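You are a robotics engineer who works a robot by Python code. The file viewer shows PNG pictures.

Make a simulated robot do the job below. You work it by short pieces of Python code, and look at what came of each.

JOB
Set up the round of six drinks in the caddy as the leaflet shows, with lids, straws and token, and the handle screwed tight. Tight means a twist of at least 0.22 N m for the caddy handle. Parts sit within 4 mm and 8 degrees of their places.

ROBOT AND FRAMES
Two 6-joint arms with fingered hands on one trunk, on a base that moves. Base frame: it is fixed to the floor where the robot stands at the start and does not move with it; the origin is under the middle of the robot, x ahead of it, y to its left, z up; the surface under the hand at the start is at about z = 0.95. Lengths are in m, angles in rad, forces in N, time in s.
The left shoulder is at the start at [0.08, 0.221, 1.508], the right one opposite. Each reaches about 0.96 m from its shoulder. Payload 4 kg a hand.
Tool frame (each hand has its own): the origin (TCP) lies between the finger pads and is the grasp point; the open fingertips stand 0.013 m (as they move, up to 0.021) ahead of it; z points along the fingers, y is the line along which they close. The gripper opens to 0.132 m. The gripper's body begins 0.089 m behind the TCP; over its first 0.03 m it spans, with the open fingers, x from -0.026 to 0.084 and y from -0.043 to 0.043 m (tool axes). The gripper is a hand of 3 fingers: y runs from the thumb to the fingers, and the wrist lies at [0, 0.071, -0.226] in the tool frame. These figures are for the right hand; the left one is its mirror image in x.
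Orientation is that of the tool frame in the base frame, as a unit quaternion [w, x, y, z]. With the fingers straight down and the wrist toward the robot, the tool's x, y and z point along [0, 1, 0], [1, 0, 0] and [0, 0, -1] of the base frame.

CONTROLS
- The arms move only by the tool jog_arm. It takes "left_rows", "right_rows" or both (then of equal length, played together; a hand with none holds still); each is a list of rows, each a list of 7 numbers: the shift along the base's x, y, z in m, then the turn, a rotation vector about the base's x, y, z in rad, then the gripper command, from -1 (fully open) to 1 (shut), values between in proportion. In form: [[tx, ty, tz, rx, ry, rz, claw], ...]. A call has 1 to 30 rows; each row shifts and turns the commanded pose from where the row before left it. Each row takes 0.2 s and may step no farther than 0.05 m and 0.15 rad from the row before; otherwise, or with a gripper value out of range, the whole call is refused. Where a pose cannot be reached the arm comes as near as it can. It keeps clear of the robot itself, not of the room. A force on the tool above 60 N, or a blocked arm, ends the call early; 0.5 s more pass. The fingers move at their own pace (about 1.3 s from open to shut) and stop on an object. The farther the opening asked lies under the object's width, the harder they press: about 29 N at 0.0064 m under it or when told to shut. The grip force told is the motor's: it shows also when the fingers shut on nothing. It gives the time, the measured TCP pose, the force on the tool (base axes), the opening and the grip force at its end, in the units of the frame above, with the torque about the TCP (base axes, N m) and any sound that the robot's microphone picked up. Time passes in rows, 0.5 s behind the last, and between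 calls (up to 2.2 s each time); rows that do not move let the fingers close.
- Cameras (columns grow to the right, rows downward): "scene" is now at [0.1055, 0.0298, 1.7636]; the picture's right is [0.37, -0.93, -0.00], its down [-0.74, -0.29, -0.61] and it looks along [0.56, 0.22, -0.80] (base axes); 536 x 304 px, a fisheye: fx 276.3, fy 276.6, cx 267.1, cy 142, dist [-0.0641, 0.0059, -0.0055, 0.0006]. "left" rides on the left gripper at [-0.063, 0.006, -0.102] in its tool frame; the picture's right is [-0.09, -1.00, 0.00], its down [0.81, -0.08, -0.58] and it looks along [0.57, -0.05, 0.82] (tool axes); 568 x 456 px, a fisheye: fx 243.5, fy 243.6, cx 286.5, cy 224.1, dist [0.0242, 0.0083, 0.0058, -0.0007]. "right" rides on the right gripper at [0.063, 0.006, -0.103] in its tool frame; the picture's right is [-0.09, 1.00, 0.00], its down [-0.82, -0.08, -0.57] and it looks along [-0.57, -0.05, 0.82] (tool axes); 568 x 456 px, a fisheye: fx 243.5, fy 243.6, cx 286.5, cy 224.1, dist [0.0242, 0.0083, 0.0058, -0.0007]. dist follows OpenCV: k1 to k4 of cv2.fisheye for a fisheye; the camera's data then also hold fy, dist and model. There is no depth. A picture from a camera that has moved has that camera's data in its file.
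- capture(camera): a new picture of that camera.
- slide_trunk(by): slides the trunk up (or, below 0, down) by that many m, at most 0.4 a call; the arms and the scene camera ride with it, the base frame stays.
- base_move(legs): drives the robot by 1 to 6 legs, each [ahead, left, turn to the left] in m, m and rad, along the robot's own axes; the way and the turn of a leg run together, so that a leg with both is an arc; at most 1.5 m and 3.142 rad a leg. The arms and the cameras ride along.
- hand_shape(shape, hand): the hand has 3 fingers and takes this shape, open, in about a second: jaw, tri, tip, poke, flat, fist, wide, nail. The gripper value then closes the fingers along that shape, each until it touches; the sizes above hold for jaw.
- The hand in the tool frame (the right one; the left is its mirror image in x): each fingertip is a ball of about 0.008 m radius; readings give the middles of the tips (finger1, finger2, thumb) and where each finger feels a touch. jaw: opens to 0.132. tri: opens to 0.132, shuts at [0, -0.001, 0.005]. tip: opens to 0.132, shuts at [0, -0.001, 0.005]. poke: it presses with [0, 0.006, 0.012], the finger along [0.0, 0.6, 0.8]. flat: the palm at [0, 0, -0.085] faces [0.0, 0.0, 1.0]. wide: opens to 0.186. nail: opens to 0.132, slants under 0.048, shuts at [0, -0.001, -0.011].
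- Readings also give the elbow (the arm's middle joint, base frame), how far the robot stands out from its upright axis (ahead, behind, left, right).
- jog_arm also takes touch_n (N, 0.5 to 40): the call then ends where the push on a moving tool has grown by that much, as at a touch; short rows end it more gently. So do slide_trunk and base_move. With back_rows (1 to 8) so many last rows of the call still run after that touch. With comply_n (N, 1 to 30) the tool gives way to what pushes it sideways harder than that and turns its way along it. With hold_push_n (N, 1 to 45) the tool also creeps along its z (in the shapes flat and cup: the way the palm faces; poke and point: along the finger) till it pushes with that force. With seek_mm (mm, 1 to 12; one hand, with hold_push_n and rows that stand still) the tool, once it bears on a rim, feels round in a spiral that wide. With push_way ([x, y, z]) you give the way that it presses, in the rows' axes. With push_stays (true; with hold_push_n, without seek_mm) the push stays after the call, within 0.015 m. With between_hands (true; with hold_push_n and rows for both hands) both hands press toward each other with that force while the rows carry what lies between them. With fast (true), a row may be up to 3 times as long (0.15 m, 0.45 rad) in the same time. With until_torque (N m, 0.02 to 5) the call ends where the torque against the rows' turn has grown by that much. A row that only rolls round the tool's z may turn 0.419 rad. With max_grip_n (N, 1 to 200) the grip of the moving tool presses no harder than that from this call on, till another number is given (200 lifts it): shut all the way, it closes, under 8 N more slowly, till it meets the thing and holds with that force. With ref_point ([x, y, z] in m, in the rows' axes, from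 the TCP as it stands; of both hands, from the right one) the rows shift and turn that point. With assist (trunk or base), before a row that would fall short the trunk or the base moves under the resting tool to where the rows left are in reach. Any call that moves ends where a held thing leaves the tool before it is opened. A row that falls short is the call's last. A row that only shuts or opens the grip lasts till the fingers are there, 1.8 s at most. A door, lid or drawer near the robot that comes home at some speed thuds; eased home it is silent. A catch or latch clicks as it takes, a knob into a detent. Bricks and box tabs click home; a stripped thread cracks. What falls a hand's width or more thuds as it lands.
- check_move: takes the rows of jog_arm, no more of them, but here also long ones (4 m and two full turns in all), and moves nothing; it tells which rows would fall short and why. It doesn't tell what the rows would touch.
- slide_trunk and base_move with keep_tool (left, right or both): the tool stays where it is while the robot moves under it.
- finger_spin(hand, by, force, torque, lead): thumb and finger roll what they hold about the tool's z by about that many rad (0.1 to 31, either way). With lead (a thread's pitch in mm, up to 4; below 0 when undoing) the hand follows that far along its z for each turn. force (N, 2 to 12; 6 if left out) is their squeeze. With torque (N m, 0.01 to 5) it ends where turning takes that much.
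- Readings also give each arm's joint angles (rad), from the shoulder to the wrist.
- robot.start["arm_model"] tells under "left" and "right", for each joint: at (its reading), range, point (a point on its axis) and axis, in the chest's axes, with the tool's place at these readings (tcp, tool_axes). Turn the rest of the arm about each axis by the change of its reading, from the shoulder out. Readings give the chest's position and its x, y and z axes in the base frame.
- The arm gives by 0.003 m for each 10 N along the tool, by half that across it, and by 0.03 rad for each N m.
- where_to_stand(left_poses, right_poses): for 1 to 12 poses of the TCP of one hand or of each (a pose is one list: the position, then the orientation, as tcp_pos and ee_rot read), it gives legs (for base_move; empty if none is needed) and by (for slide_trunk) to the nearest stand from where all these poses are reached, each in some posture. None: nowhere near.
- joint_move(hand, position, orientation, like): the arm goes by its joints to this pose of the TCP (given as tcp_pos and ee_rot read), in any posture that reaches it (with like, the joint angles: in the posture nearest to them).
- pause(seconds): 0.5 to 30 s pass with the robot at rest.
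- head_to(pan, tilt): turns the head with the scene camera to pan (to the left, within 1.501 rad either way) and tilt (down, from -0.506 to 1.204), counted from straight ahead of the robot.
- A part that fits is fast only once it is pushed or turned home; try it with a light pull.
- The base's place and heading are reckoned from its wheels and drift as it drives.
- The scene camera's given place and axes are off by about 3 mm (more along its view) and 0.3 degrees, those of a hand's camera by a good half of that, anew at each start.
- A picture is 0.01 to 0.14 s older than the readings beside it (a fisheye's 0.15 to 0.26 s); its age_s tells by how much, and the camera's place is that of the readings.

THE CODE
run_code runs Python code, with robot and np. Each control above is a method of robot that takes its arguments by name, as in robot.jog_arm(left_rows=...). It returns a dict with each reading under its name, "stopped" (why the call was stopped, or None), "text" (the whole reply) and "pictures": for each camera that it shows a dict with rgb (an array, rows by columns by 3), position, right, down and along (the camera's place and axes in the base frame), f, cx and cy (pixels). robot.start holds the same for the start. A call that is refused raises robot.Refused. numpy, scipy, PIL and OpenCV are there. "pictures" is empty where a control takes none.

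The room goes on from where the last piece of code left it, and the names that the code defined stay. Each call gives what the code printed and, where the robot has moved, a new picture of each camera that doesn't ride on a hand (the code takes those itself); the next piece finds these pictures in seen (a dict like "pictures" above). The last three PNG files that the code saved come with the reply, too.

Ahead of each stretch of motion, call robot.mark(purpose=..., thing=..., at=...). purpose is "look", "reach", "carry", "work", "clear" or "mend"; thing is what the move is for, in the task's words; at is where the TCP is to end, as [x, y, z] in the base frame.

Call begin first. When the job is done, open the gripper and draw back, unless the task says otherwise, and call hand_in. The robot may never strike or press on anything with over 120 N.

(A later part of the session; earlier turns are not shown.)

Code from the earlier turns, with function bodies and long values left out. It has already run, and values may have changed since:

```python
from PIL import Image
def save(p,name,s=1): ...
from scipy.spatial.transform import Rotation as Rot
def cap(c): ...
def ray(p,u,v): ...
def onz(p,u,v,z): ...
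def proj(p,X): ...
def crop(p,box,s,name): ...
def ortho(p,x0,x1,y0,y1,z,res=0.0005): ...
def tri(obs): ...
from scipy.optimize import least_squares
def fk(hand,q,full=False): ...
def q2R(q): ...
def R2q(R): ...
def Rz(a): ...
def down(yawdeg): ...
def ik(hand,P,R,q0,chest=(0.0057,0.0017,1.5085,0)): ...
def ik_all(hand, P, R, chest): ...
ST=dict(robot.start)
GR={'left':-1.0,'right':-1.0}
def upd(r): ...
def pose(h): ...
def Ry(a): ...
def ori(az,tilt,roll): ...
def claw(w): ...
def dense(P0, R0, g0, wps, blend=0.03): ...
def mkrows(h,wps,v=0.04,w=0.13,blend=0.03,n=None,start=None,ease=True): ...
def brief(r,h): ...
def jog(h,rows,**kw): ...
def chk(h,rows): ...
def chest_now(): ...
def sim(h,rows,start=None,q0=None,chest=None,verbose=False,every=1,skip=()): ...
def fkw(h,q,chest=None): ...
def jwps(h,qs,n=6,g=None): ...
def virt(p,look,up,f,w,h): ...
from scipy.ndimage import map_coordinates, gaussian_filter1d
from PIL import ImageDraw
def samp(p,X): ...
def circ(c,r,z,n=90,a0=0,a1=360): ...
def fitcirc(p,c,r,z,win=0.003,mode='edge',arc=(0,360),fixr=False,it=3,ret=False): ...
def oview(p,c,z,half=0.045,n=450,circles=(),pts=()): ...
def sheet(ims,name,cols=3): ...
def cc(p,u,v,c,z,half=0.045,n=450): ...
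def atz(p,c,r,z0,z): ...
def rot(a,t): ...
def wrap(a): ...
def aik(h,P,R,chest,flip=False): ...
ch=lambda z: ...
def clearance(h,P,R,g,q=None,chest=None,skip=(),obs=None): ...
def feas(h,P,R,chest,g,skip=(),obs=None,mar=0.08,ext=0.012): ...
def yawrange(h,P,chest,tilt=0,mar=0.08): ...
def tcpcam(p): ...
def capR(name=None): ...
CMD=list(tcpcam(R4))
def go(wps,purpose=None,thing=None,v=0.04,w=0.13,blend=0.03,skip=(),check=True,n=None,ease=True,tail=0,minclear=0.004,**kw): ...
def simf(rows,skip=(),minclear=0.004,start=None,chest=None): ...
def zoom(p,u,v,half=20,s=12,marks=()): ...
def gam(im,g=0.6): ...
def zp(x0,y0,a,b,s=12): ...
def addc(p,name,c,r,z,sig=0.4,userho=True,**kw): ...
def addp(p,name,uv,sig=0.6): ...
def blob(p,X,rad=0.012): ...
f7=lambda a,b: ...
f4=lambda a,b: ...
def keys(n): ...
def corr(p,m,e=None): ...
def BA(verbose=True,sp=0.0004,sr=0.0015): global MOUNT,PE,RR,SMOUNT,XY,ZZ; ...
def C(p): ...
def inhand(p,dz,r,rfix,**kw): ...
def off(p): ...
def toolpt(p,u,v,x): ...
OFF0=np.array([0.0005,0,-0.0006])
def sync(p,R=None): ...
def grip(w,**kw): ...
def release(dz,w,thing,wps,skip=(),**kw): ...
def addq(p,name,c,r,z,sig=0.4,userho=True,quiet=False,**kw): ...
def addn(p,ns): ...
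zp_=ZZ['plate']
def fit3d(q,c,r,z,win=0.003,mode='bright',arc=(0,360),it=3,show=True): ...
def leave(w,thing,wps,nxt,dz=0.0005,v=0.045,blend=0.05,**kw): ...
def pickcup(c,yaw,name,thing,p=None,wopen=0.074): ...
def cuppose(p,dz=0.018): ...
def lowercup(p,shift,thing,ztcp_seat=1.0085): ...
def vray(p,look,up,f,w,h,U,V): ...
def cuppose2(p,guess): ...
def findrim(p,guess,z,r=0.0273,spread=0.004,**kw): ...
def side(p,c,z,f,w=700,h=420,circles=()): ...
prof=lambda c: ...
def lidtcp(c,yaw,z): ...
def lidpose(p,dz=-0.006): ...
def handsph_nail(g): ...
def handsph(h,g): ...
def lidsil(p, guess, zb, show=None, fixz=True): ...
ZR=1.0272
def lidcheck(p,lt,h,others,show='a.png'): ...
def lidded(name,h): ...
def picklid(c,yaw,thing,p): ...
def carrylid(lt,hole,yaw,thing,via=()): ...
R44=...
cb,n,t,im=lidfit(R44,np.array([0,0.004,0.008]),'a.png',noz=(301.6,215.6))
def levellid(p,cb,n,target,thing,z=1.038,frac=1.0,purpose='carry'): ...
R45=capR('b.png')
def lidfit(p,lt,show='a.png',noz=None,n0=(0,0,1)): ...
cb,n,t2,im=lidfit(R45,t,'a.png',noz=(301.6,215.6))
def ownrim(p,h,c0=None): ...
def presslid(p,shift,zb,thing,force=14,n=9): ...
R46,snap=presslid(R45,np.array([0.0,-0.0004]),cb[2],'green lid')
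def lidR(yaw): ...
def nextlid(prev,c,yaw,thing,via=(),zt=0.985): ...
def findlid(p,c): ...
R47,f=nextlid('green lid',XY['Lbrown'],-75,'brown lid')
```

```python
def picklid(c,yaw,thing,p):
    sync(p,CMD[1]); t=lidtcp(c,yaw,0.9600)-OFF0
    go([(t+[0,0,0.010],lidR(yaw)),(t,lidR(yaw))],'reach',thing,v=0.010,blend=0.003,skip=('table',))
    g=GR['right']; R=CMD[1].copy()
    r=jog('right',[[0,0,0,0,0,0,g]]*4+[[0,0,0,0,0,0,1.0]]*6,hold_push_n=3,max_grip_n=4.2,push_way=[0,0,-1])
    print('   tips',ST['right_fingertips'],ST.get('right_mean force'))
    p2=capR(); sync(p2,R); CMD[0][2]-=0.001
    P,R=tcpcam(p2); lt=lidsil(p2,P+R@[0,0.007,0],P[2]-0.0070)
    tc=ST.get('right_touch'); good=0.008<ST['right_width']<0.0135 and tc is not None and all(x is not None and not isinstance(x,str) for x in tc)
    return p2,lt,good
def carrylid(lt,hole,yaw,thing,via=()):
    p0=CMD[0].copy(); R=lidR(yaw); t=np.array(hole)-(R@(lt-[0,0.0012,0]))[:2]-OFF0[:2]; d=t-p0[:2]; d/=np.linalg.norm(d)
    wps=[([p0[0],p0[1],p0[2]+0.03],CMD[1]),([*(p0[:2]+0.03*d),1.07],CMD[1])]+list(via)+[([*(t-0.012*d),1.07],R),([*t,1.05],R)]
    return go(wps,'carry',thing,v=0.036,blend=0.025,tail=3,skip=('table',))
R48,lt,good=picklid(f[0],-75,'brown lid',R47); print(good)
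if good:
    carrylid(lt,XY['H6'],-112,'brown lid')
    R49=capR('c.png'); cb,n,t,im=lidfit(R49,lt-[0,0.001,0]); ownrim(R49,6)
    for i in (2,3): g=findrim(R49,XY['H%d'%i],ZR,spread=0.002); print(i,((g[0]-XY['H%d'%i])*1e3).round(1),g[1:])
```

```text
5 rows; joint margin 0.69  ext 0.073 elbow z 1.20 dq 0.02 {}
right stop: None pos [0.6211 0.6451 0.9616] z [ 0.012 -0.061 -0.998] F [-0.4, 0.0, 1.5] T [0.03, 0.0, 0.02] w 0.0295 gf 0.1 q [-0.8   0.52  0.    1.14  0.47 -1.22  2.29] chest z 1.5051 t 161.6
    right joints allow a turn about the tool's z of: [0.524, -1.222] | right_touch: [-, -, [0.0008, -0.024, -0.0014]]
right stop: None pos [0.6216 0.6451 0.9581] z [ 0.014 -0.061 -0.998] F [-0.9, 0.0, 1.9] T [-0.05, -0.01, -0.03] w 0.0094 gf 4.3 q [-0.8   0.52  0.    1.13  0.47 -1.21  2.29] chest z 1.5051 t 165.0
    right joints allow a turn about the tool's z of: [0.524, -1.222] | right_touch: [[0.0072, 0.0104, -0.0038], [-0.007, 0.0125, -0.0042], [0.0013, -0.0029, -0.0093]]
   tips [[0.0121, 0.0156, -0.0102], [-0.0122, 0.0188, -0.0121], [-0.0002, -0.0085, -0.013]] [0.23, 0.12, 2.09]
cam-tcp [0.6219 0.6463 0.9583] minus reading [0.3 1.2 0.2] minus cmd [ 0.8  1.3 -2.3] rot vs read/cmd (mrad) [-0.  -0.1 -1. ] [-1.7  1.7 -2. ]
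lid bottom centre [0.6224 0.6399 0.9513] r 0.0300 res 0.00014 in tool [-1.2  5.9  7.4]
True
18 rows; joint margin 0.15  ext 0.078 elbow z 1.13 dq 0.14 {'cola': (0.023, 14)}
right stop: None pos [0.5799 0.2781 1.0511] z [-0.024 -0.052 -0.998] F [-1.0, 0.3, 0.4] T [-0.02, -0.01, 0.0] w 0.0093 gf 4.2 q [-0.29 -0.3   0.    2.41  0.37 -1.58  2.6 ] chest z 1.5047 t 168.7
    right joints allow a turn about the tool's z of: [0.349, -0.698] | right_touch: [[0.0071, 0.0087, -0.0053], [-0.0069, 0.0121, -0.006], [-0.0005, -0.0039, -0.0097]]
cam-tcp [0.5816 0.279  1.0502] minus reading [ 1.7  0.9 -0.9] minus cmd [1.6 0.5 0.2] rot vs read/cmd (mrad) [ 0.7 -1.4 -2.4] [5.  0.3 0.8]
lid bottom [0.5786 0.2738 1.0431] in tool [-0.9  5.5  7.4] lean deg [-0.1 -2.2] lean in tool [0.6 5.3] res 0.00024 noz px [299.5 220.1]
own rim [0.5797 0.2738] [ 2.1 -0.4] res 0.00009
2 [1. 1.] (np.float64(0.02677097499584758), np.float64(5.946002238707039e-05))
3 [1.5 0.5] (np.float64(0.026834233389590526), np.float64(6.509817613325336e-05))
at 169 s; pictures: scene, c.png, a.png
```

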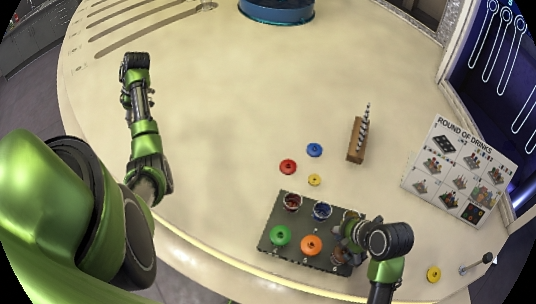

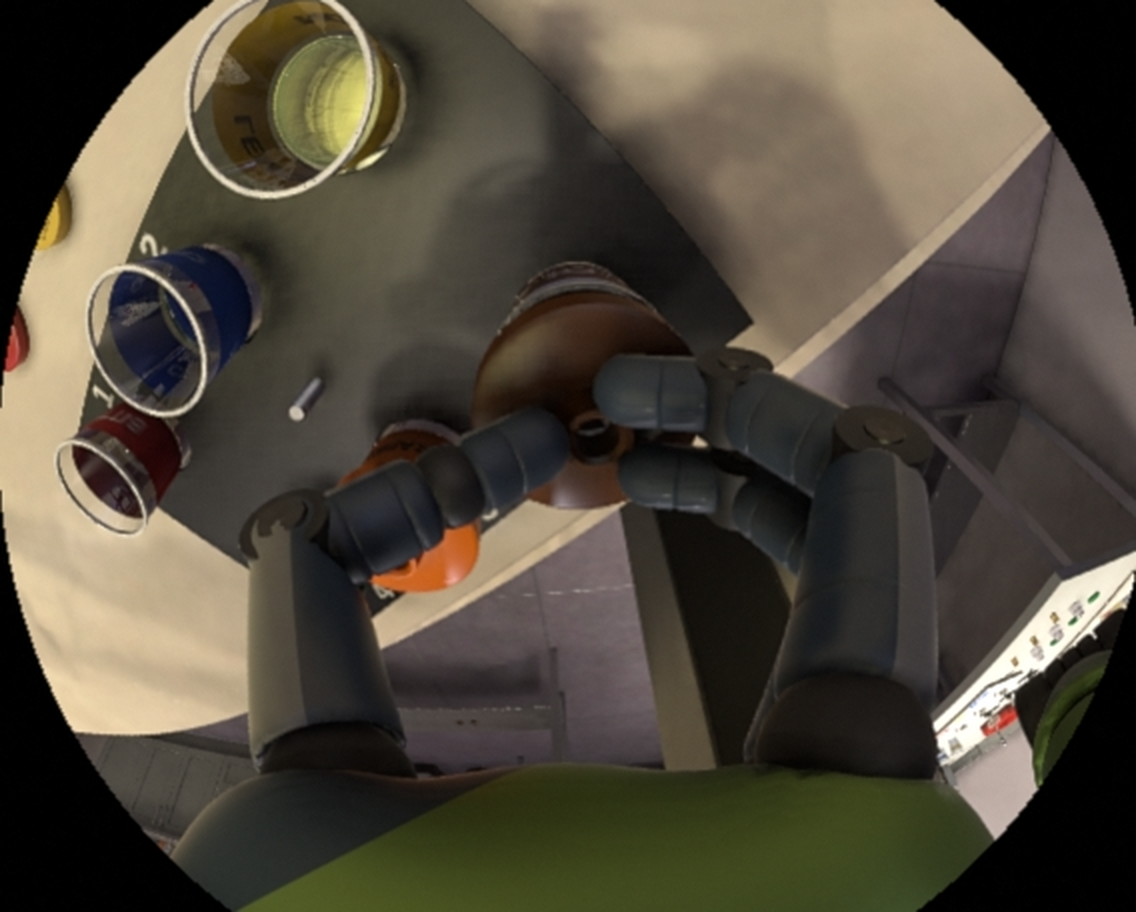

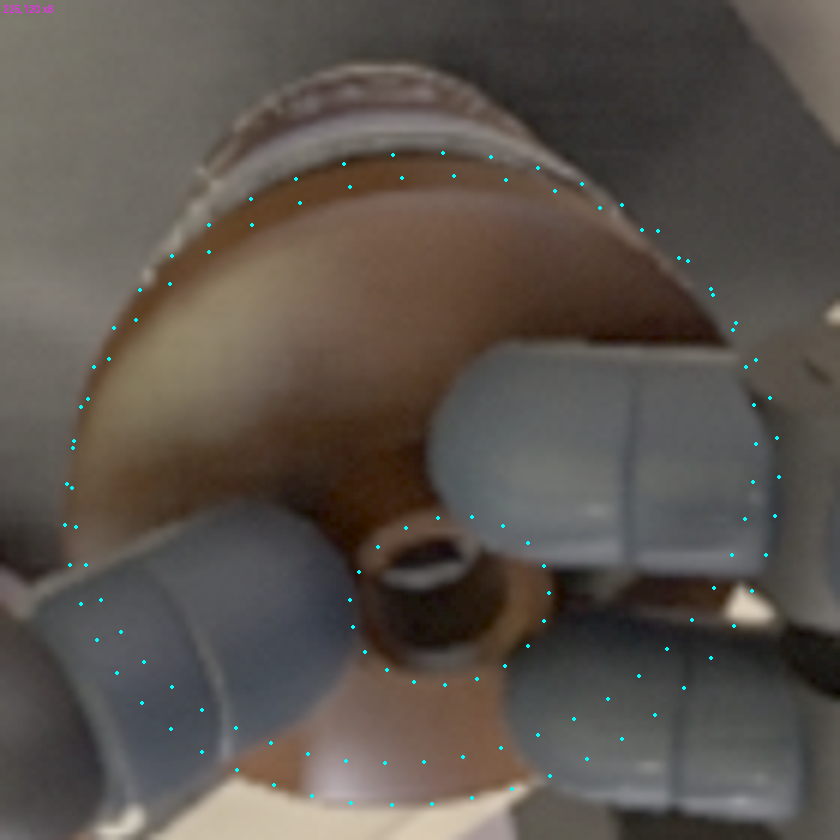

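```python
R50,snap=presslid(R49,np.array([0.0007,0.0003]),cb[2],'brown lid'); save(R50,'b.png',2); print(snap)
if snap:
    lidded('cola',6)
    R51,f=nextlid('brown lid',XY['Lyellow'],-160,'yellow lid',via=[([0.645,0.13,1.064],lidR(-145))])
```

```text
right stop: None pos [0.5811 0.2789 1.0371] z [-0.024 -0.052 -0.998] F [-0.4, -0.8, 0.7] T [0.01, 0.03, 0.01] w 0.0093 gf 3.7 q [-0.29 -0.31  0.    2.38  0.38 -1.54  2.58] chest z 1.5047 t 170.1
    right joints allow a turn about the tool's z of: [0.349, -0.698] | right_touch: [[0.0069, 0.009, -0.0055], [-0.007, 0.0133, -0.0069], [-0.0001, -0.0027, -0.0099]]
right stop: None pos [0.5816 0.2806 1.0286] z [-0.019 -0.053 -0.998] F [0.2, -2.8, 14.1] T [-0.04, 0.02, 0.02] w 0.0111 gf 3.8 q [-0.29 -0.32  0.    2.36  0.37 -1.51  2.57] chest z 1.5047 t 172.0
    right joints allow a turn about the tool's z of: [0.349, -0.873] | heard: snap | right_touch: [[0.0076, 0.01, -0.0039], [-0.0068, 0.0144, -0.0046], [-0.0007, -0.0043, -0.0069]]
   tips [[0.011, 0.0154, -0.0114], [-0.012, 0.0193, -0.0104], [0.0001, -0.0084, -0.0141]] mean [0.13, -1.11, 10.03]
cam-tcp [0.5814 0.2809 1.0274] minus reading [-0.2  0.3 -1.2] minus cmd [ 0.7  2.1 -9.5] rot vs read/cmd (mrad) [-0.2 -0.1 -1.1] [ 3.  -4.4  0.3]
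True
13 rows; joint margin 0.13 (2, array([-0.07, -0.28,  2.44,  0.36, -1.62,  2.62])) ext 0.266 elbow z 1.13 dq 0.13 {'cola': (0.019, 0), 'cola_n': (0.015, 0)}
right stop: None pos [0.5812 0.2792 1.0334] z [-0.022 -0.053 -0.998] F [-0.6, 0.3, 0.4] T [0.01, 0.02, -0.02] w 0.0288 gf 0.1 q [-0.29 -0.31  0.    2.37  0.38 -1.52  2.57] chest z 1.5044 t 173.2
    right joints allow a turn about the tool's z of: [0.349, -0.698]
right stop: None pos [ 0.6982 -0.0713  0.9898] z [-0.055 -0.022 -0.998] F [0.6, -0.1, 0.2] T [-0.02, 0.0, 0.0] w 0.0294 gf 0.0 q [ 0.83 -0.06  0.    2.    0.5  -1.53  2.3 ] chest z 1.5047 t 176.4
    right joints allow a turn about the tool's z of: [0.698, -0.698]
cam-tcp [ 0.6978 -0.071   0.9877] minus reading [-0.4  0.3 -2.1] minus cmd [ 1.  -1.3  2.1] rot vs read/cmd (mrad) [1.9 0.3 1.4] [ 0.1 -2.3 -2.2]
lid (array([ 0.6943, -0.0695]), np.float64(0.030190863421475332), np.float64(0.00020642059698811575)) (array([ 0.6944, -0.0696]), np.float64(0.007627389095491841), np.float64(3.6457801872223725e-05))
at 176 s; pictures: scene, b.png, a.png
```

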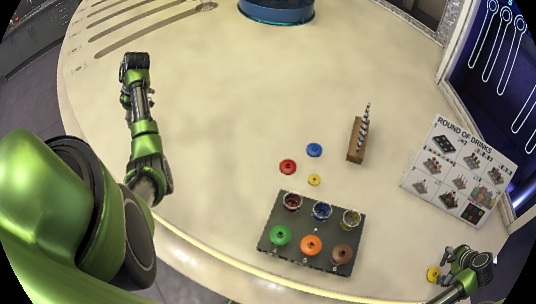

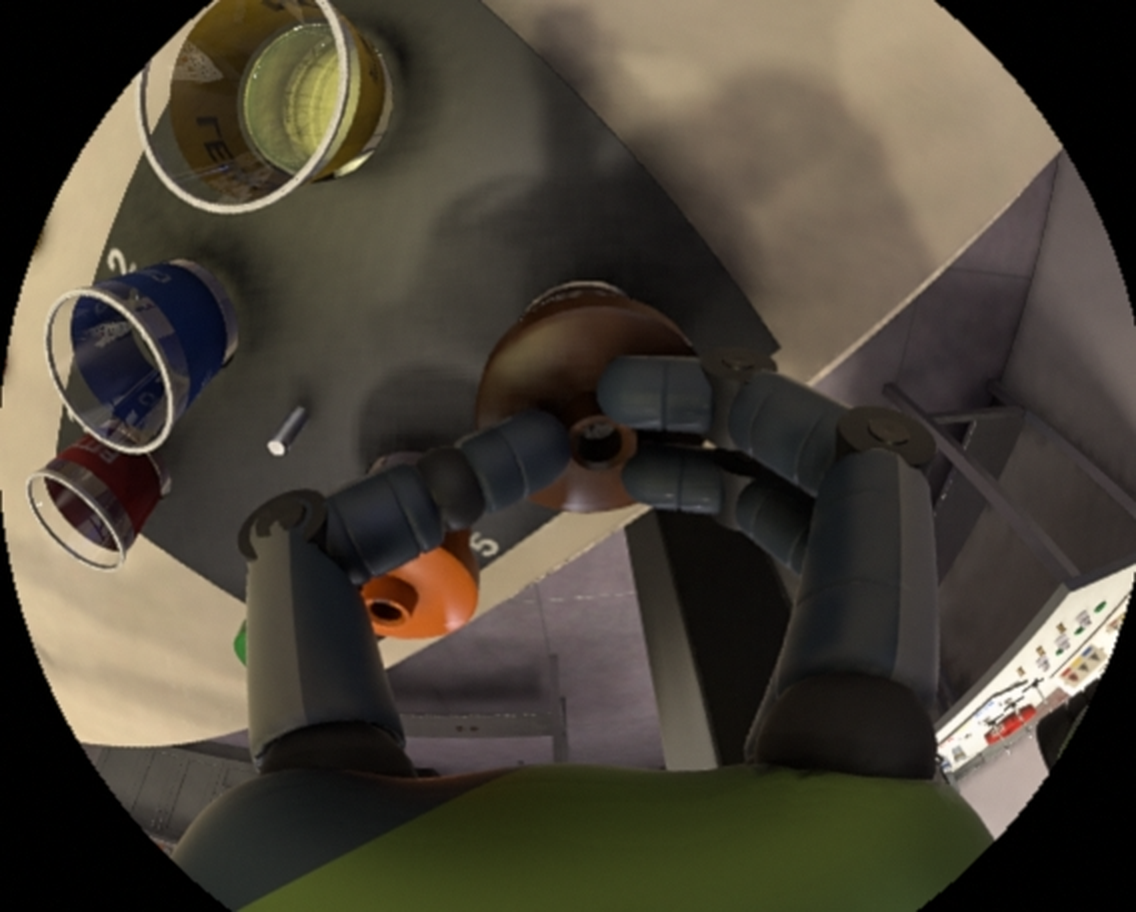

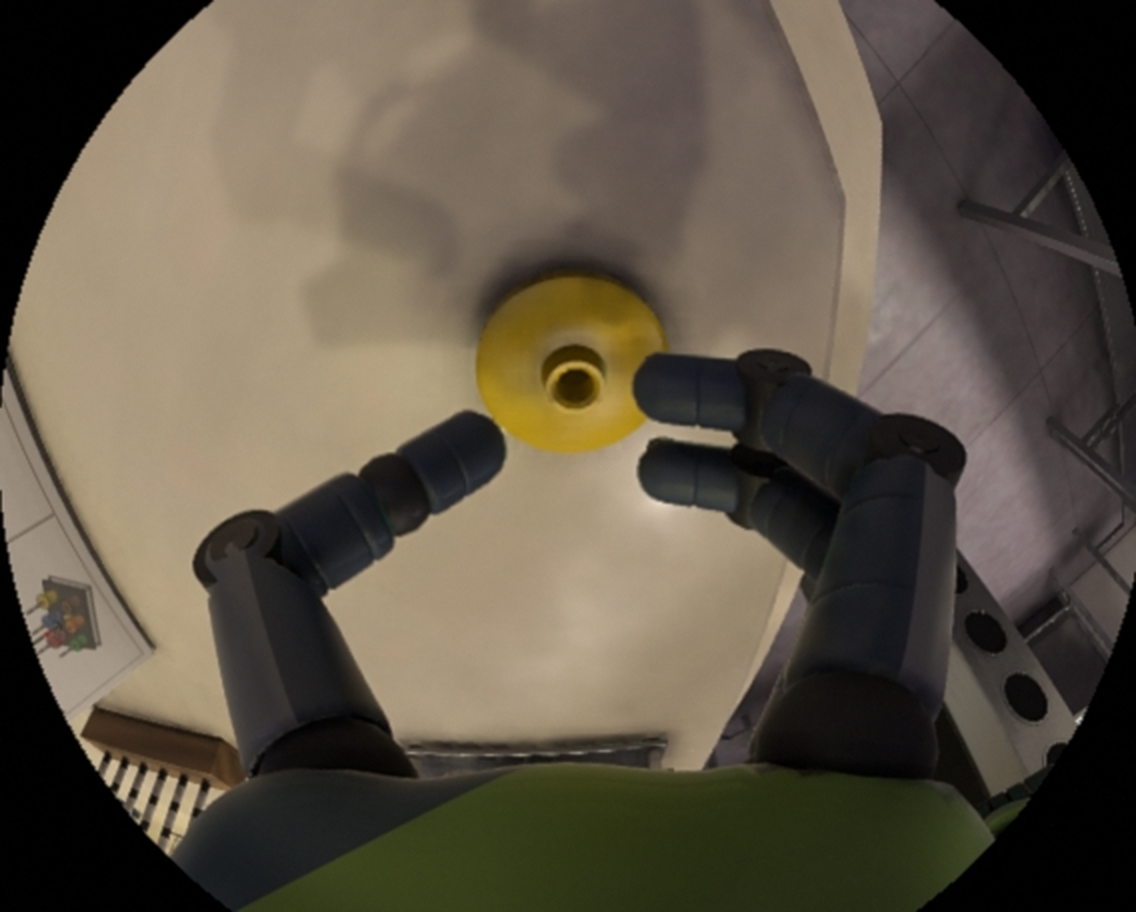

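```python
R52,lt,good=picklid(f[0],-160,'yellow lid',R51); print(good)
if good:
    carrylid(lt,XY['H3'],-118,'yellow lid')
    R53=capR('c.png'); cb,n,t,im=lidfit(R53,lt-[0,0.001,0]); g=ownrim(R53,3); print('shift',((g-cb[:2])*1e3).round(1))
    print('n3',((blob(C(R53),blob(C(R53),[*XY['n3'],zp_]))[:2]-XY['n3'])*1e3).round(1))
```

```text
5 rows; joint margin 0.49  ext 0.251 elbow z 1.13 dq 0.02 {}
right stop: None pos [ 0.6971 -0.0696  0.9611] z [-0.055 -0.023 -0.998] F [-0.2, -0.8, -0.1] T [0.0, 0.0, 0.02] w 0.0294 gf 0.2 q [ 0.83 -0.08  0.    1.94  0.5  -1.46  2.26] chest z 1.5047 t 177.8
    right joints allow a turn about the tool's z of: [0.698, -0.873] | right_touch: [-, -, [0.0001, -0.0227, -0.001]]
right stop: None pos [ 0.6961 -0.0686  0.9603] z [-0.054 -0.025 -0.998] F [-0.7, 0.7, 3.2] T [-0.03, 0.04, -0.01] w 0.0103 gf 4.6 q [ 0.83 -0.08  0.    1.94  0.5  -1.45  2.26] chest z 1.5047 t 180.4
    right joints allow a turn about the tool's z of: [0.698, -0.873] | right_touch: [[0.0071, 0.012, -0.0051], [-0.0065, 0.0121, -0.0051], [0.0009, -0.0034, -0.0088]]
   tips [[0.0114, 0.0175, -0.011], [-0.0118, 0.0173, -0.0111], [0.0, -0.01, -0.0132]] [0.06, 0.02, 2.16]
cam-tcp [ 0.6973 -0.0694  0.9592] minus reading [ 1.2 -0.8 -1.1] minus cmd [ 0.1 -1.1 -1.4] rot vs read/cmd (mrad) [ 3.3  0.5 -3.4] [-1.2 -2.5 -5.2]
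lid bottom centre [ 0.6916 -0.0723  0.9522] r 0.0302 res 0.00019 in tool [0.8 5.9 7.4]
True
18 rows; joint margin 0.27  ext 0.261 elbow z 1.13 dq 0.11 {'yellow': (0.023, 14)}
right stop: None pos [0.6901 0.31   1.0499] z [-0.028 -0.053 -0.998] F [-0.1, 0.4, -0.8] T [-0.01, 0.02, -0.02] w 0.0096 gf 4.5 q [-0.22  0.    0.    2.13  0.35 -1.58  2.63] chest z 1.5046 t 184.5
    right joints allow a turn about the tool's z of: [0.349, -0.873] | right_touch: [[0.0066, 0.0127, -0.0057], [-0.0064, 0.011, -0.0048], [-0.0007, -0.0024, -0.0093]]
cam-tcp [0.6907 0.309  1.0496] minus reading [ 0.6 -1.  -0.3] minus cmd [ 0.3 -0.2 -0.4] rot vs read/cmd (mrad) [-0.1  0.7 -2.6] [ 1.  -0.3 -2.9]
lid bottom [0.6893 0.3038 1.0434] in tool [1.2 4.8 6.5] lean deg [ 1.2 -3.5] lean in tool [2.7 6. ] res 0.00015 noz px [298.  216.3]
own rim [0.6893 0.3024] [ 0.2 -1.8] res 0.00007
shift [ 0.  -1.4]
n3 [-0.8  0.1]
at 184 s; pictures: scene, c.png, a.png
```

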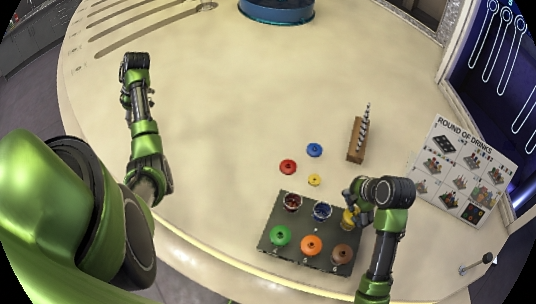

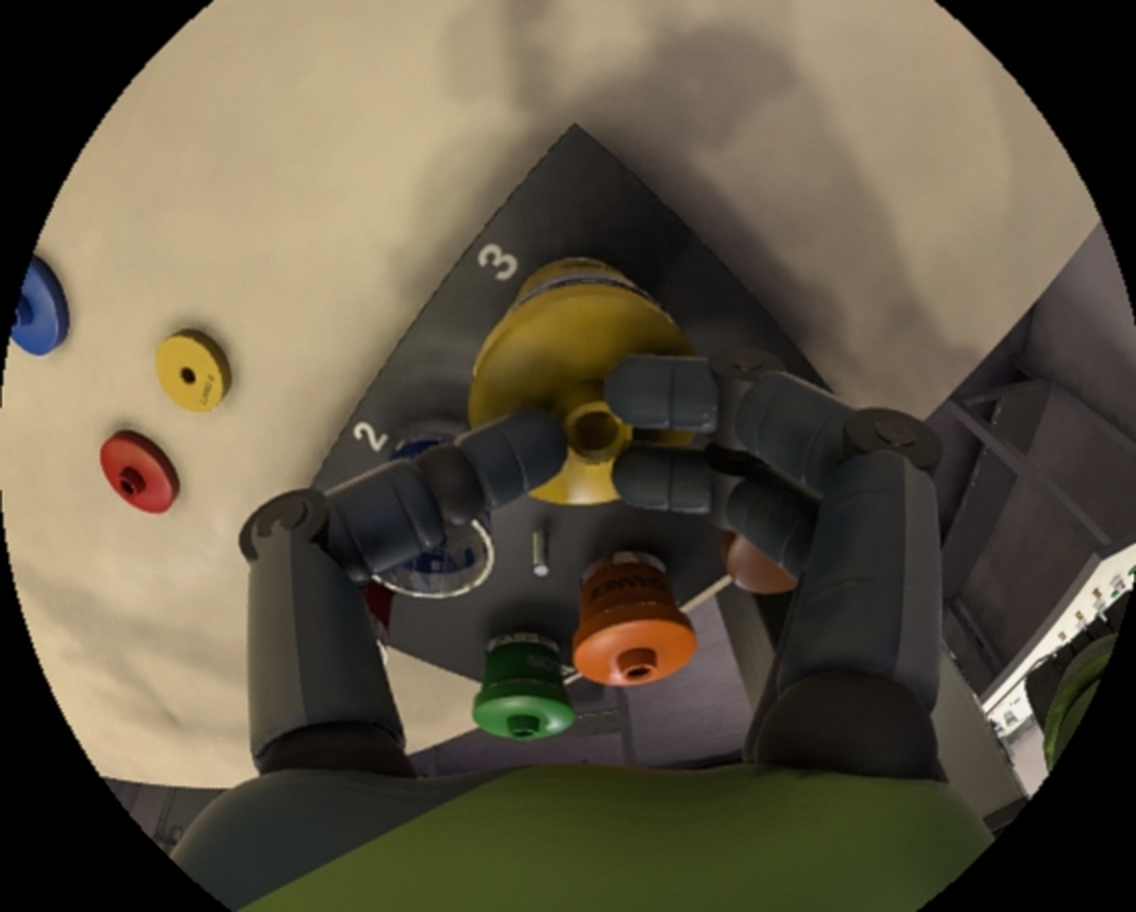

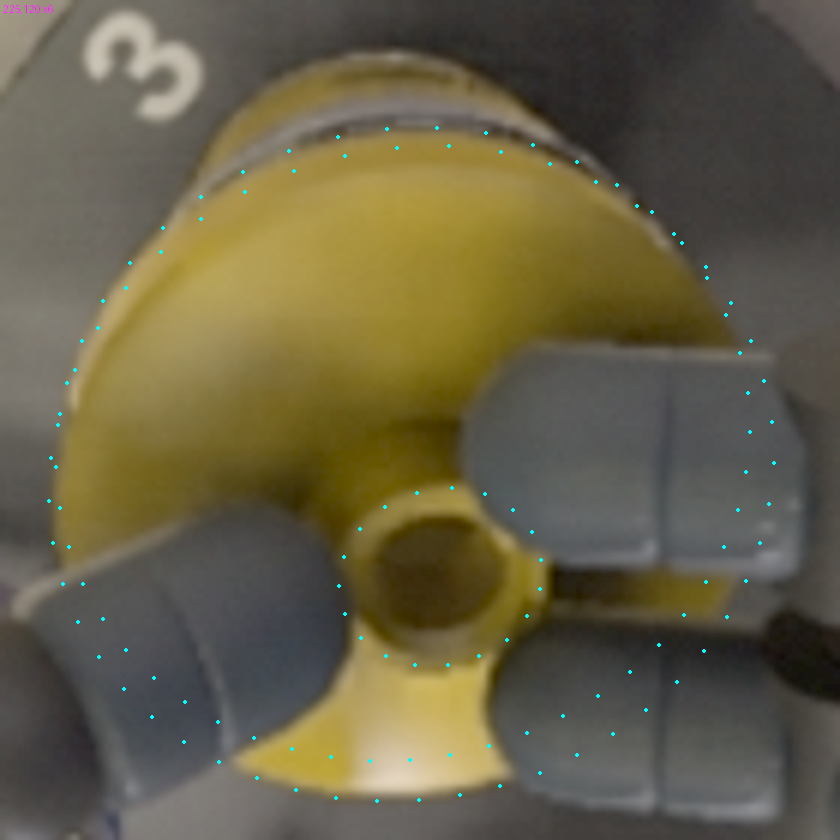

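```python
R54,snap=presslid(R53,np.array([0.0002,-0.0013]),cb[2],'yellow lid'); save(R54,'b.png',2); print(snap)
if snap:
    lidded('yellow',3)
    R55,f=nextlid('yellow lid',XY['Lred'],-95,'red lid')
```

```text
right stop: None pos [0.6906 0.3088 1.0346] z [-0.028 -0.053 -0.998] F [-0.3, 0.8, -0.8] T [-0.03, -0.02, -0.02] w 0.0096 gf 4.6 q [-0.22 -0.02  0.    2.1   0.35 -1.54  2.61] chest z 1.5046 t 185.7
    right joints allow a turn about the tool's z of: [0.349, -0.873] | right_touch: [[0.0065, 0.0109, -0.0066], [-0.0074, 0.011, -0.0057], [-0.0001, -0.0033, -0.009]]
right stop: None pos [0.691  0.3102 1.0298] z [-0.023 -0.05  -0.998] F [-0.7, 1.4, 13.4] T [-0.05, 0.06, 0.05] w 0.0119 gf 4.5 q [-0.22 -0.02  0.    2.09  0.35 -1.52  2.6 ] chest z 1.5055 t 187.6
    right joints allow a turn about the tool's z of: [0.349, -0.873] | heard: snap | right_touch: [[0.0066, 0.0117, -0.0043], [-0.0063, 0.0119, -0.0053], [0.0002, -0.0049, -0.0066]]
   tips [[0.0124, 0.0179, -0.0109], [-0.0116, 0.017, -0.0117], [-0.0001, -0.0087, -0.0135]] mean [0.45, 0.38, 10.93]
cam-tcp [0.6925 0.3095 1.029 ] minus reading [ 1.5 -0.7 -0.8] minus cmd [ 1.9  1.7 -7.6] rot vs read/cmd (mrad) [-2.5  0.6 -2. ] [ 1.5 -5.3 -2.2]
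True
11 rows; joint margin 0.37  ext 0.056 elbow z 1.13 dq 0.17 {'yellow': (0.02, 0), 'yellow_n': (0.017, 0)}
right stop: None pos [0.6908 0.3075 1.031 ] z [-0.028 -0.055 -0.998] F [-0.9, 0.7, -0.3] T [0.05, 0.02, -0.02] w 0.0294 gf 0.1 q [-0.22 -0.02  0.    2.1   0.35 -1.54  2.61] chest z 1.5054 t 188.8
    right joints allow a turn about the tool's z of: [0.349, -0.873]
right stop: None pos [0.7699 0.5837 0.9864] z [-0.009 -0.062 -0.998] F [-0.5, 0.3, 0.4] T [0.03, -0.01, -0.02] w 0.0297 gf 0.0 q [-0.55  0.61  0.    1.06  0.42 -1.18  2.4 ] chest z 1.5059 t 191.4
    right joints allow a turn about the tool's z of: [0.524, -1.047]
cam-tcp [0.7723 0.5834 0.9847] minus reading [ 2.4 -0.3 -1.7] minus cmd [ 1.4 -1.4 -0.9] rot vs read/cmd (mrad) [0.3 1.3 1.8] [-0.6  4.6 -3.1]
lid (array([0.7707, 0.5799]), np.float64(0.029664371460725966), np.float64(0.0001945203408012311)) (array([0.7711, 0.5799]), np.float64(0.007539451144772427), np.float64(4.702837953936799e-05))
at 191 s; pictures: scene, b.png, a.png
```

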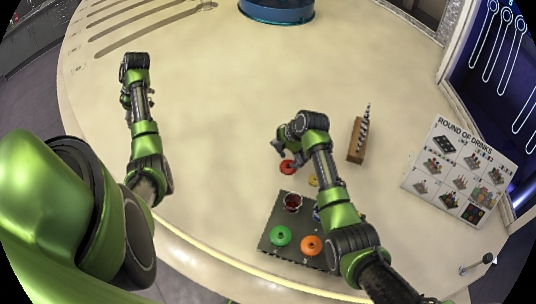

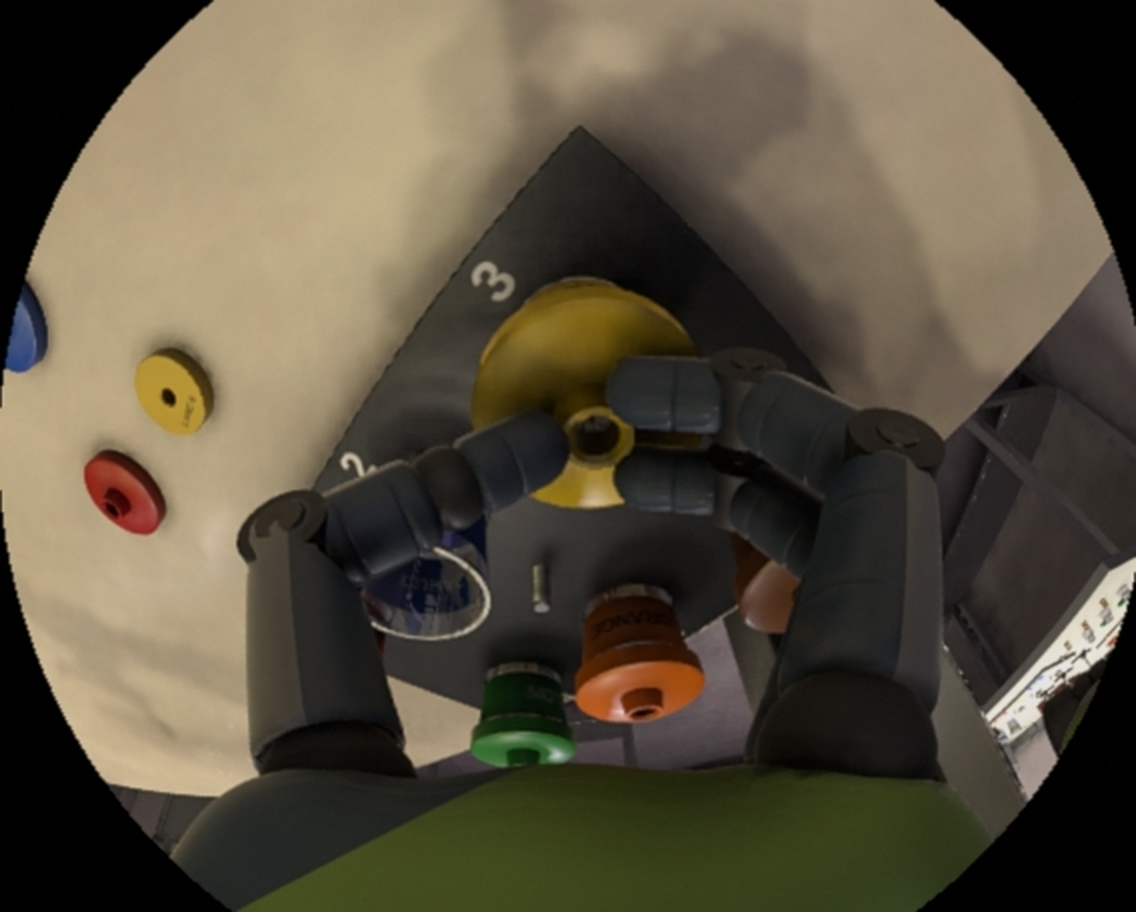

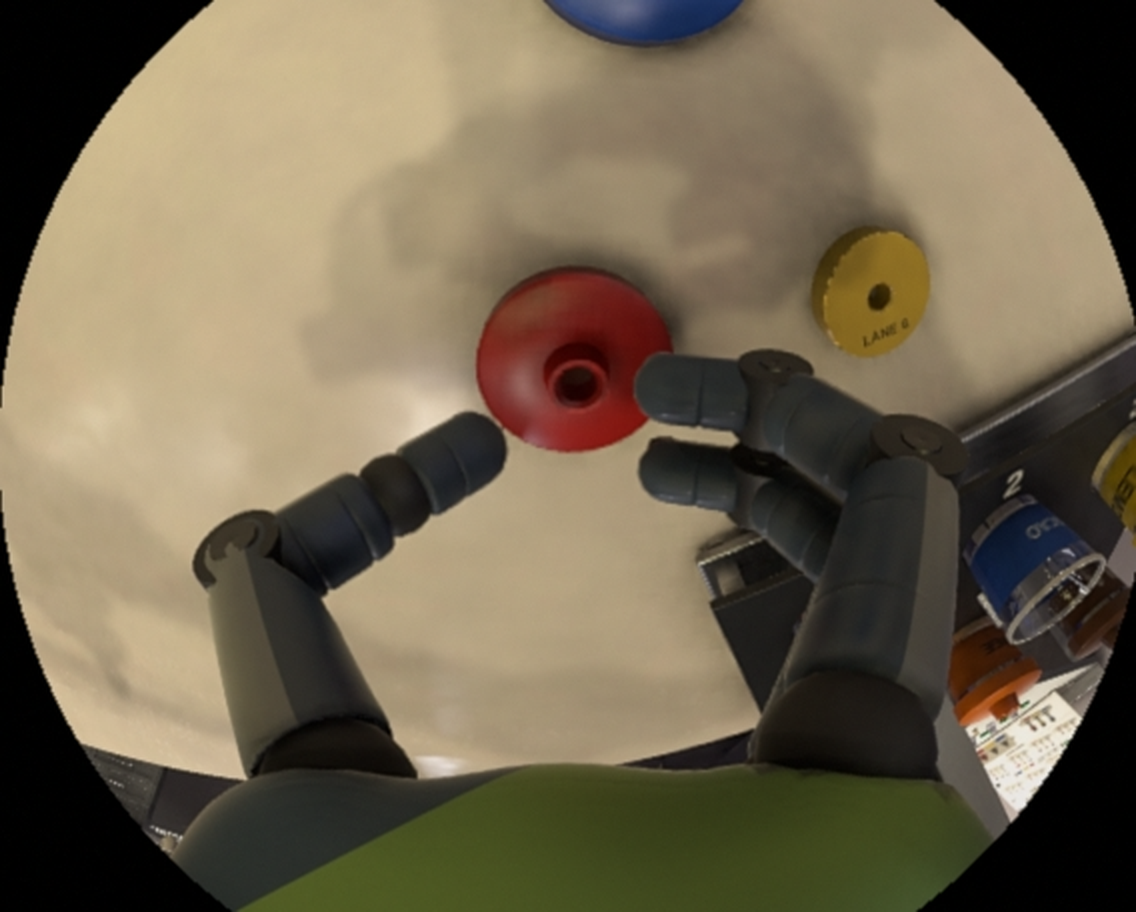

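```python
R56,lt,good=picklid(f[0],-95,'red lid',R55); print(good)
if good:
    carrylid(lt,XY['H1'],-95,'red lid')
    R57=capR('c.png'); cb,n,t,im=lidfit(R57,lt-[0,0.001,0]); g=ownrim(R57,1); print('shift',((g-cb[:2])*1e3).round(1))
    print('n1',((blob(C(R57),blob(C(R57),[*XY['n1'],zp_]))[:2]-XY['n1'])*1e3).round(1))
    g2=findrim(R57,XY['H2'],ZR,spread=0.002); print(2,((g2[0]-XY['H2'])*1e3).round(1),g2[1:])
```

```text
4 rows; joint margin 0.63  ext 0.046 elbow z 1.23 dq 0.03 {}
right stop: None pos [0.7689 0.5842 0.9617] z [-0.009 -0.062 -0.998] F [-0.1, 0.3, -0.1] T [0.0, 0.01, 0.01] w 0.0297 gf 0.0 q [-0.55  0.62  0.    0.98  0.43 -1.12  2.37] chest z 1.5059 t 192.5
    right joints allow a turn about the tool's z of: [0.524, -0.873]
right stop: None pos [0.7697 0.5848 0.9595] z [-0.009 -0.062 -0.998] F [-0.1, -0.7, 1.4] T [-0.05, 0.0, -0.02] w 0.0103 gf 4.5 q [-0.55  0.62  0.    0.97  0.43 -1.11  2.36] chest z 1.5059 t 195.2
    right joints allow a turn about the tool's z of: [0.524, -0.873] | right_touch: [[0.0067, 0.0131, -0.0041], [-0.0071, 0.0118, -0.0051], [0.0009, -0.0017, -0.0101]]
   tips [[0.0114, 0.0181, -0.0108], [-0.012, 0.0172, -0.0111], [0.0002, -0.009, -0.0133]] [0.02, 0.01, 2.3]
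cam-tcp [0.7693 0.5833 0.9586] minus reading [-0.4 -1.5 -0.9] minus cmd [-1.3 -0.3 -2. ] rot vs read/cmd (mrad) [-1.   0.6 -0.9] [-1.9  3.8 -5.9]
lid bottom centre [0.7698 0.5764 0.9516] r 0.0300 res 0.00015 in tool [1.2 6.3 7.4]
True
12 rows; joint margin 0.39  ext 0.054 elbow z 1.15 dq 0.15 {'red': (0.023, 8)}
right stop: None pos [0.6381 0.4887 1.0508] z [-0.009 -0.062 -0.998] F [0.7, -0.5, 0.1] T [0.0, 0.03, 0.05] w 0.0101 gf 4.3 q [-0.62  0.21  0.    1.87  0.35 -1.54  2.62] chest z 1.5044 t 197.7
    right joints allow a turn about the tool's z of: [0.349, -0.873] | right_touch: [[0.0076, 0.0125, -0.0058], [-0.0073, 0.0115, -0.0056], [0.0014, -0.0023, -0.0093]]
cam-tcp [0.6382 0.488  1.0501] minus reading [ 0.1 -0.7 -0.7] minus cmd [-0.8  0.2  0.1] rot vs read/cmd (mrad) [-0.6  0.8  0.3] [-1.5  4.  -4.6]
lid bottom [0.6388 0.4821 1.0432] in tool [1.2 5.4 7.3] lean deg [ 1.9 -2.7] lean in tool [1.9 6.1] res 0.00040 noz px [299.5 215.7]
own rim [0.6401 0.4826] [-0.1  0.4] res 0.00005
shift [1.3 0.6]
n1 [-0.9 -0.2]
2 [-1. -1.] (np.float64(0.027041856418537635), np.float64(6.239332603580339e-05))
at 198 s; pictures: scene, c.png, a.png
```

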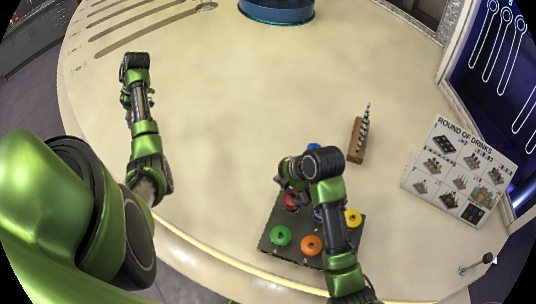

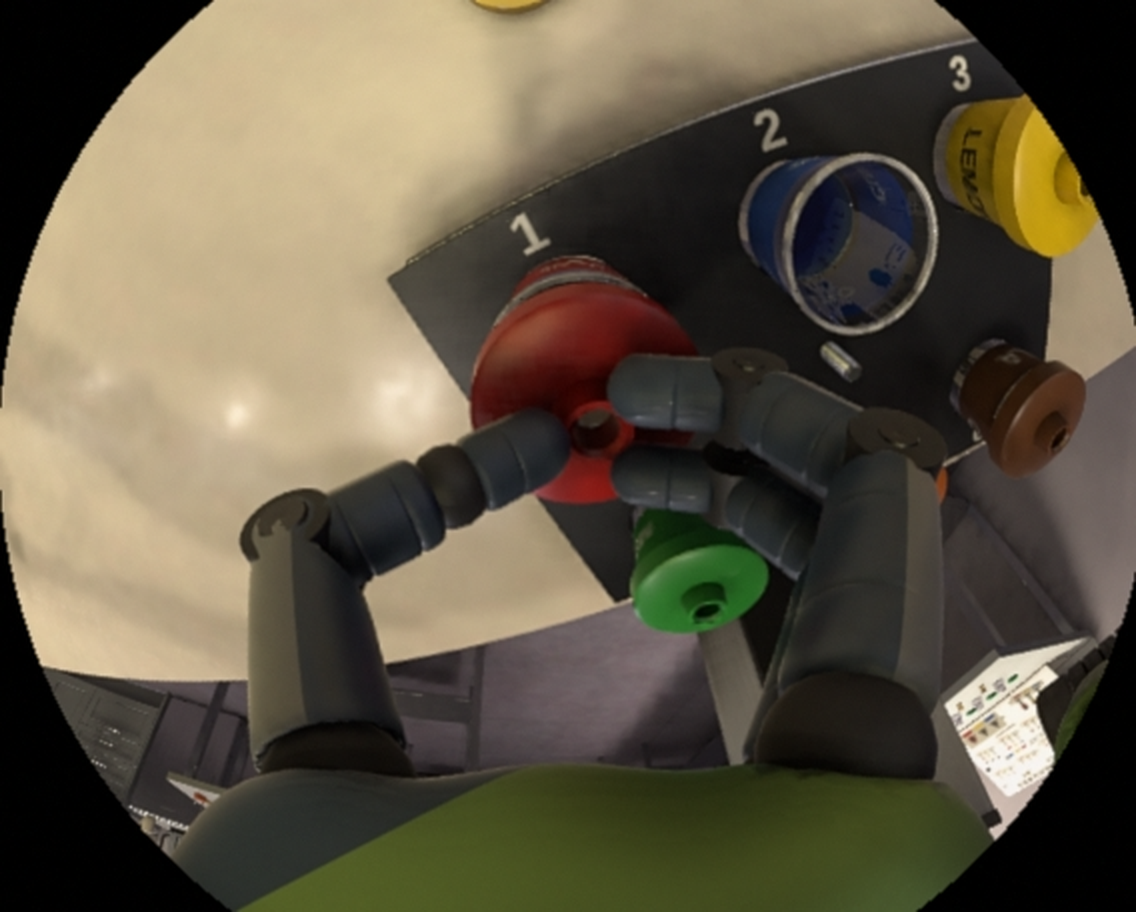

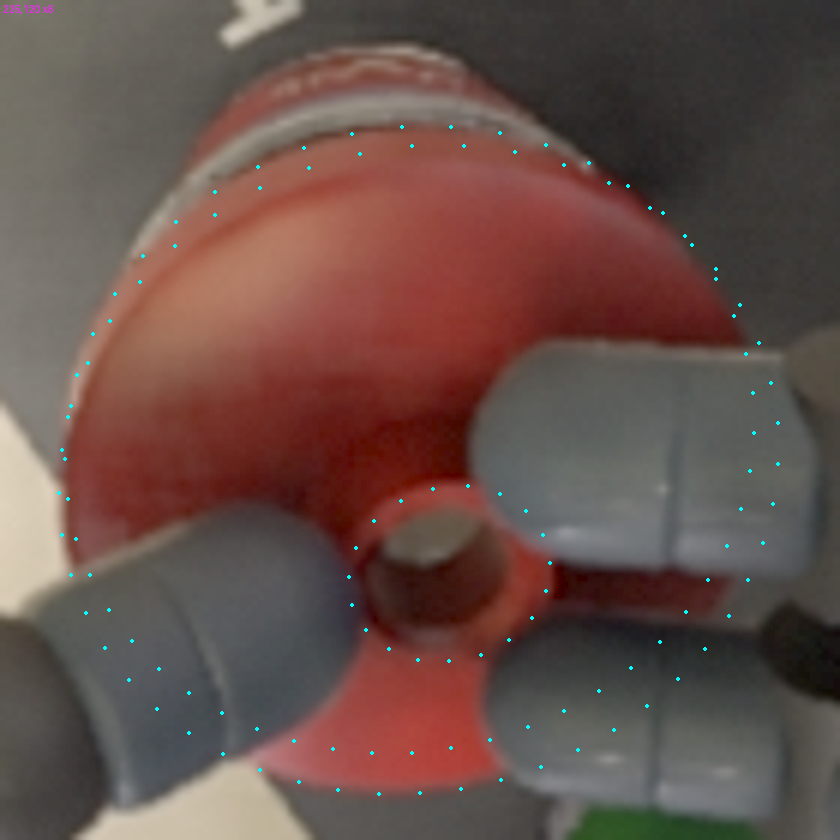

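```python
R58,snap=presslid(R57,np.array([0.0011,0.0003]),cb[2],'red lid'); save(R58,'b.png',2); print(snap)
S7=cap('scene'); q=corr(S7,SMOUNT)
def overlay(q,h,name,box,s=7):
    P,R=pose(h); sp=handsph(h,GR[h]); Cs=sp[:,:3]@R.T+P; r=sp[:,3]; ch=chest_now()
    pts=fk(h,ST[h+'_joint angles'],True)[2]@Rz(ch[3]).T+np.array(ch[:3]); A=np.array([pts[3]*(1-t)+pts[5]*t for t in np.linspace(0,1,7)])
    Cs=np.r_[Cs[30:],A]; r=np.r_[r[30:],[0.07,0.065,0.055,0.045,0.045,0.045,0.055]]
    im=Image.fromarray(q['rgb']).crop(box); im=im.resize((im.width*s,im.height*s),Image.BICUBIC); d=ImageDraw.Draw(im)
    for c,rr in zip(Cs,r):
        u,v=(proj(q,c)+.5-box[:2])*s; k=rr/np.linalg.norm(c-q['position'])*q['f']*s; d.ellipse([u-k,v-k,u+k,v+k],outline=(0,255,255))
    return im
sheet([overlay(q,'right','',(260,130,400,300),6),overlay(q,'left','',(90,40,200,210),6)],'a.png',2)
```

```text
right stop: None pos [0.6398 0.4891 1.0364] z [-0.009 -0.062 -0.998] F [-0.7, 0.1, -0.5] T [0.02, -0.06, -0.01] w 0.0096 gf 4.3 q [-0.61  0.2   0.    1.84  0.36 -1.51  2.6 ] chest z 1.5044 t 199.1
    right joints allow a turn about the tool's z of: [0.349, -1.047] | right_touch: [[0.0071, 0.0124, -0.005], [-0.007, 0.0112, -0.0052], [0.0006, -0.003, -0.0089]]
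right stop: None pos [0.64   0.4893 1.0291] z [-0.005 -0.056 -0.998] F [-1.1, -0.9, 14.7] T [-0.03, -0.02, 0.03] w 0.012 gf 4.0 q [-0.61  0.19  0.    1.83  0.36 -1.48  2.59] chest z 1.5058 t 201.1
    right joints allow a turn about the tool's z of: [0.349, -1.047] | heard: snap | right_touch: [[0.007, 0.0117, -0.0049], [-0.0068, 0.0121, -0.0041], [0.0002, -0.0042, -0.0063]]
   tips [[0.012, 0.018, -0.0112], [-0.0118, 0.0166, -0.0105], [-0.0005, -0.0087, -0.0146]] mean [-1.16, -0.29, 10.56]
cam-tcp [0.6408 0.4896 1.028 ] minus reading [ 0.8  0.3 -1.1] minus cmd [ 0.6  1.4 -8.8] rot vs read/cmd (mrad) [-0.6  0.8  1.5] [ 4.4 -0.2 -3.3]
True
at 201 s; pictures: scene, b.png, a.png
```

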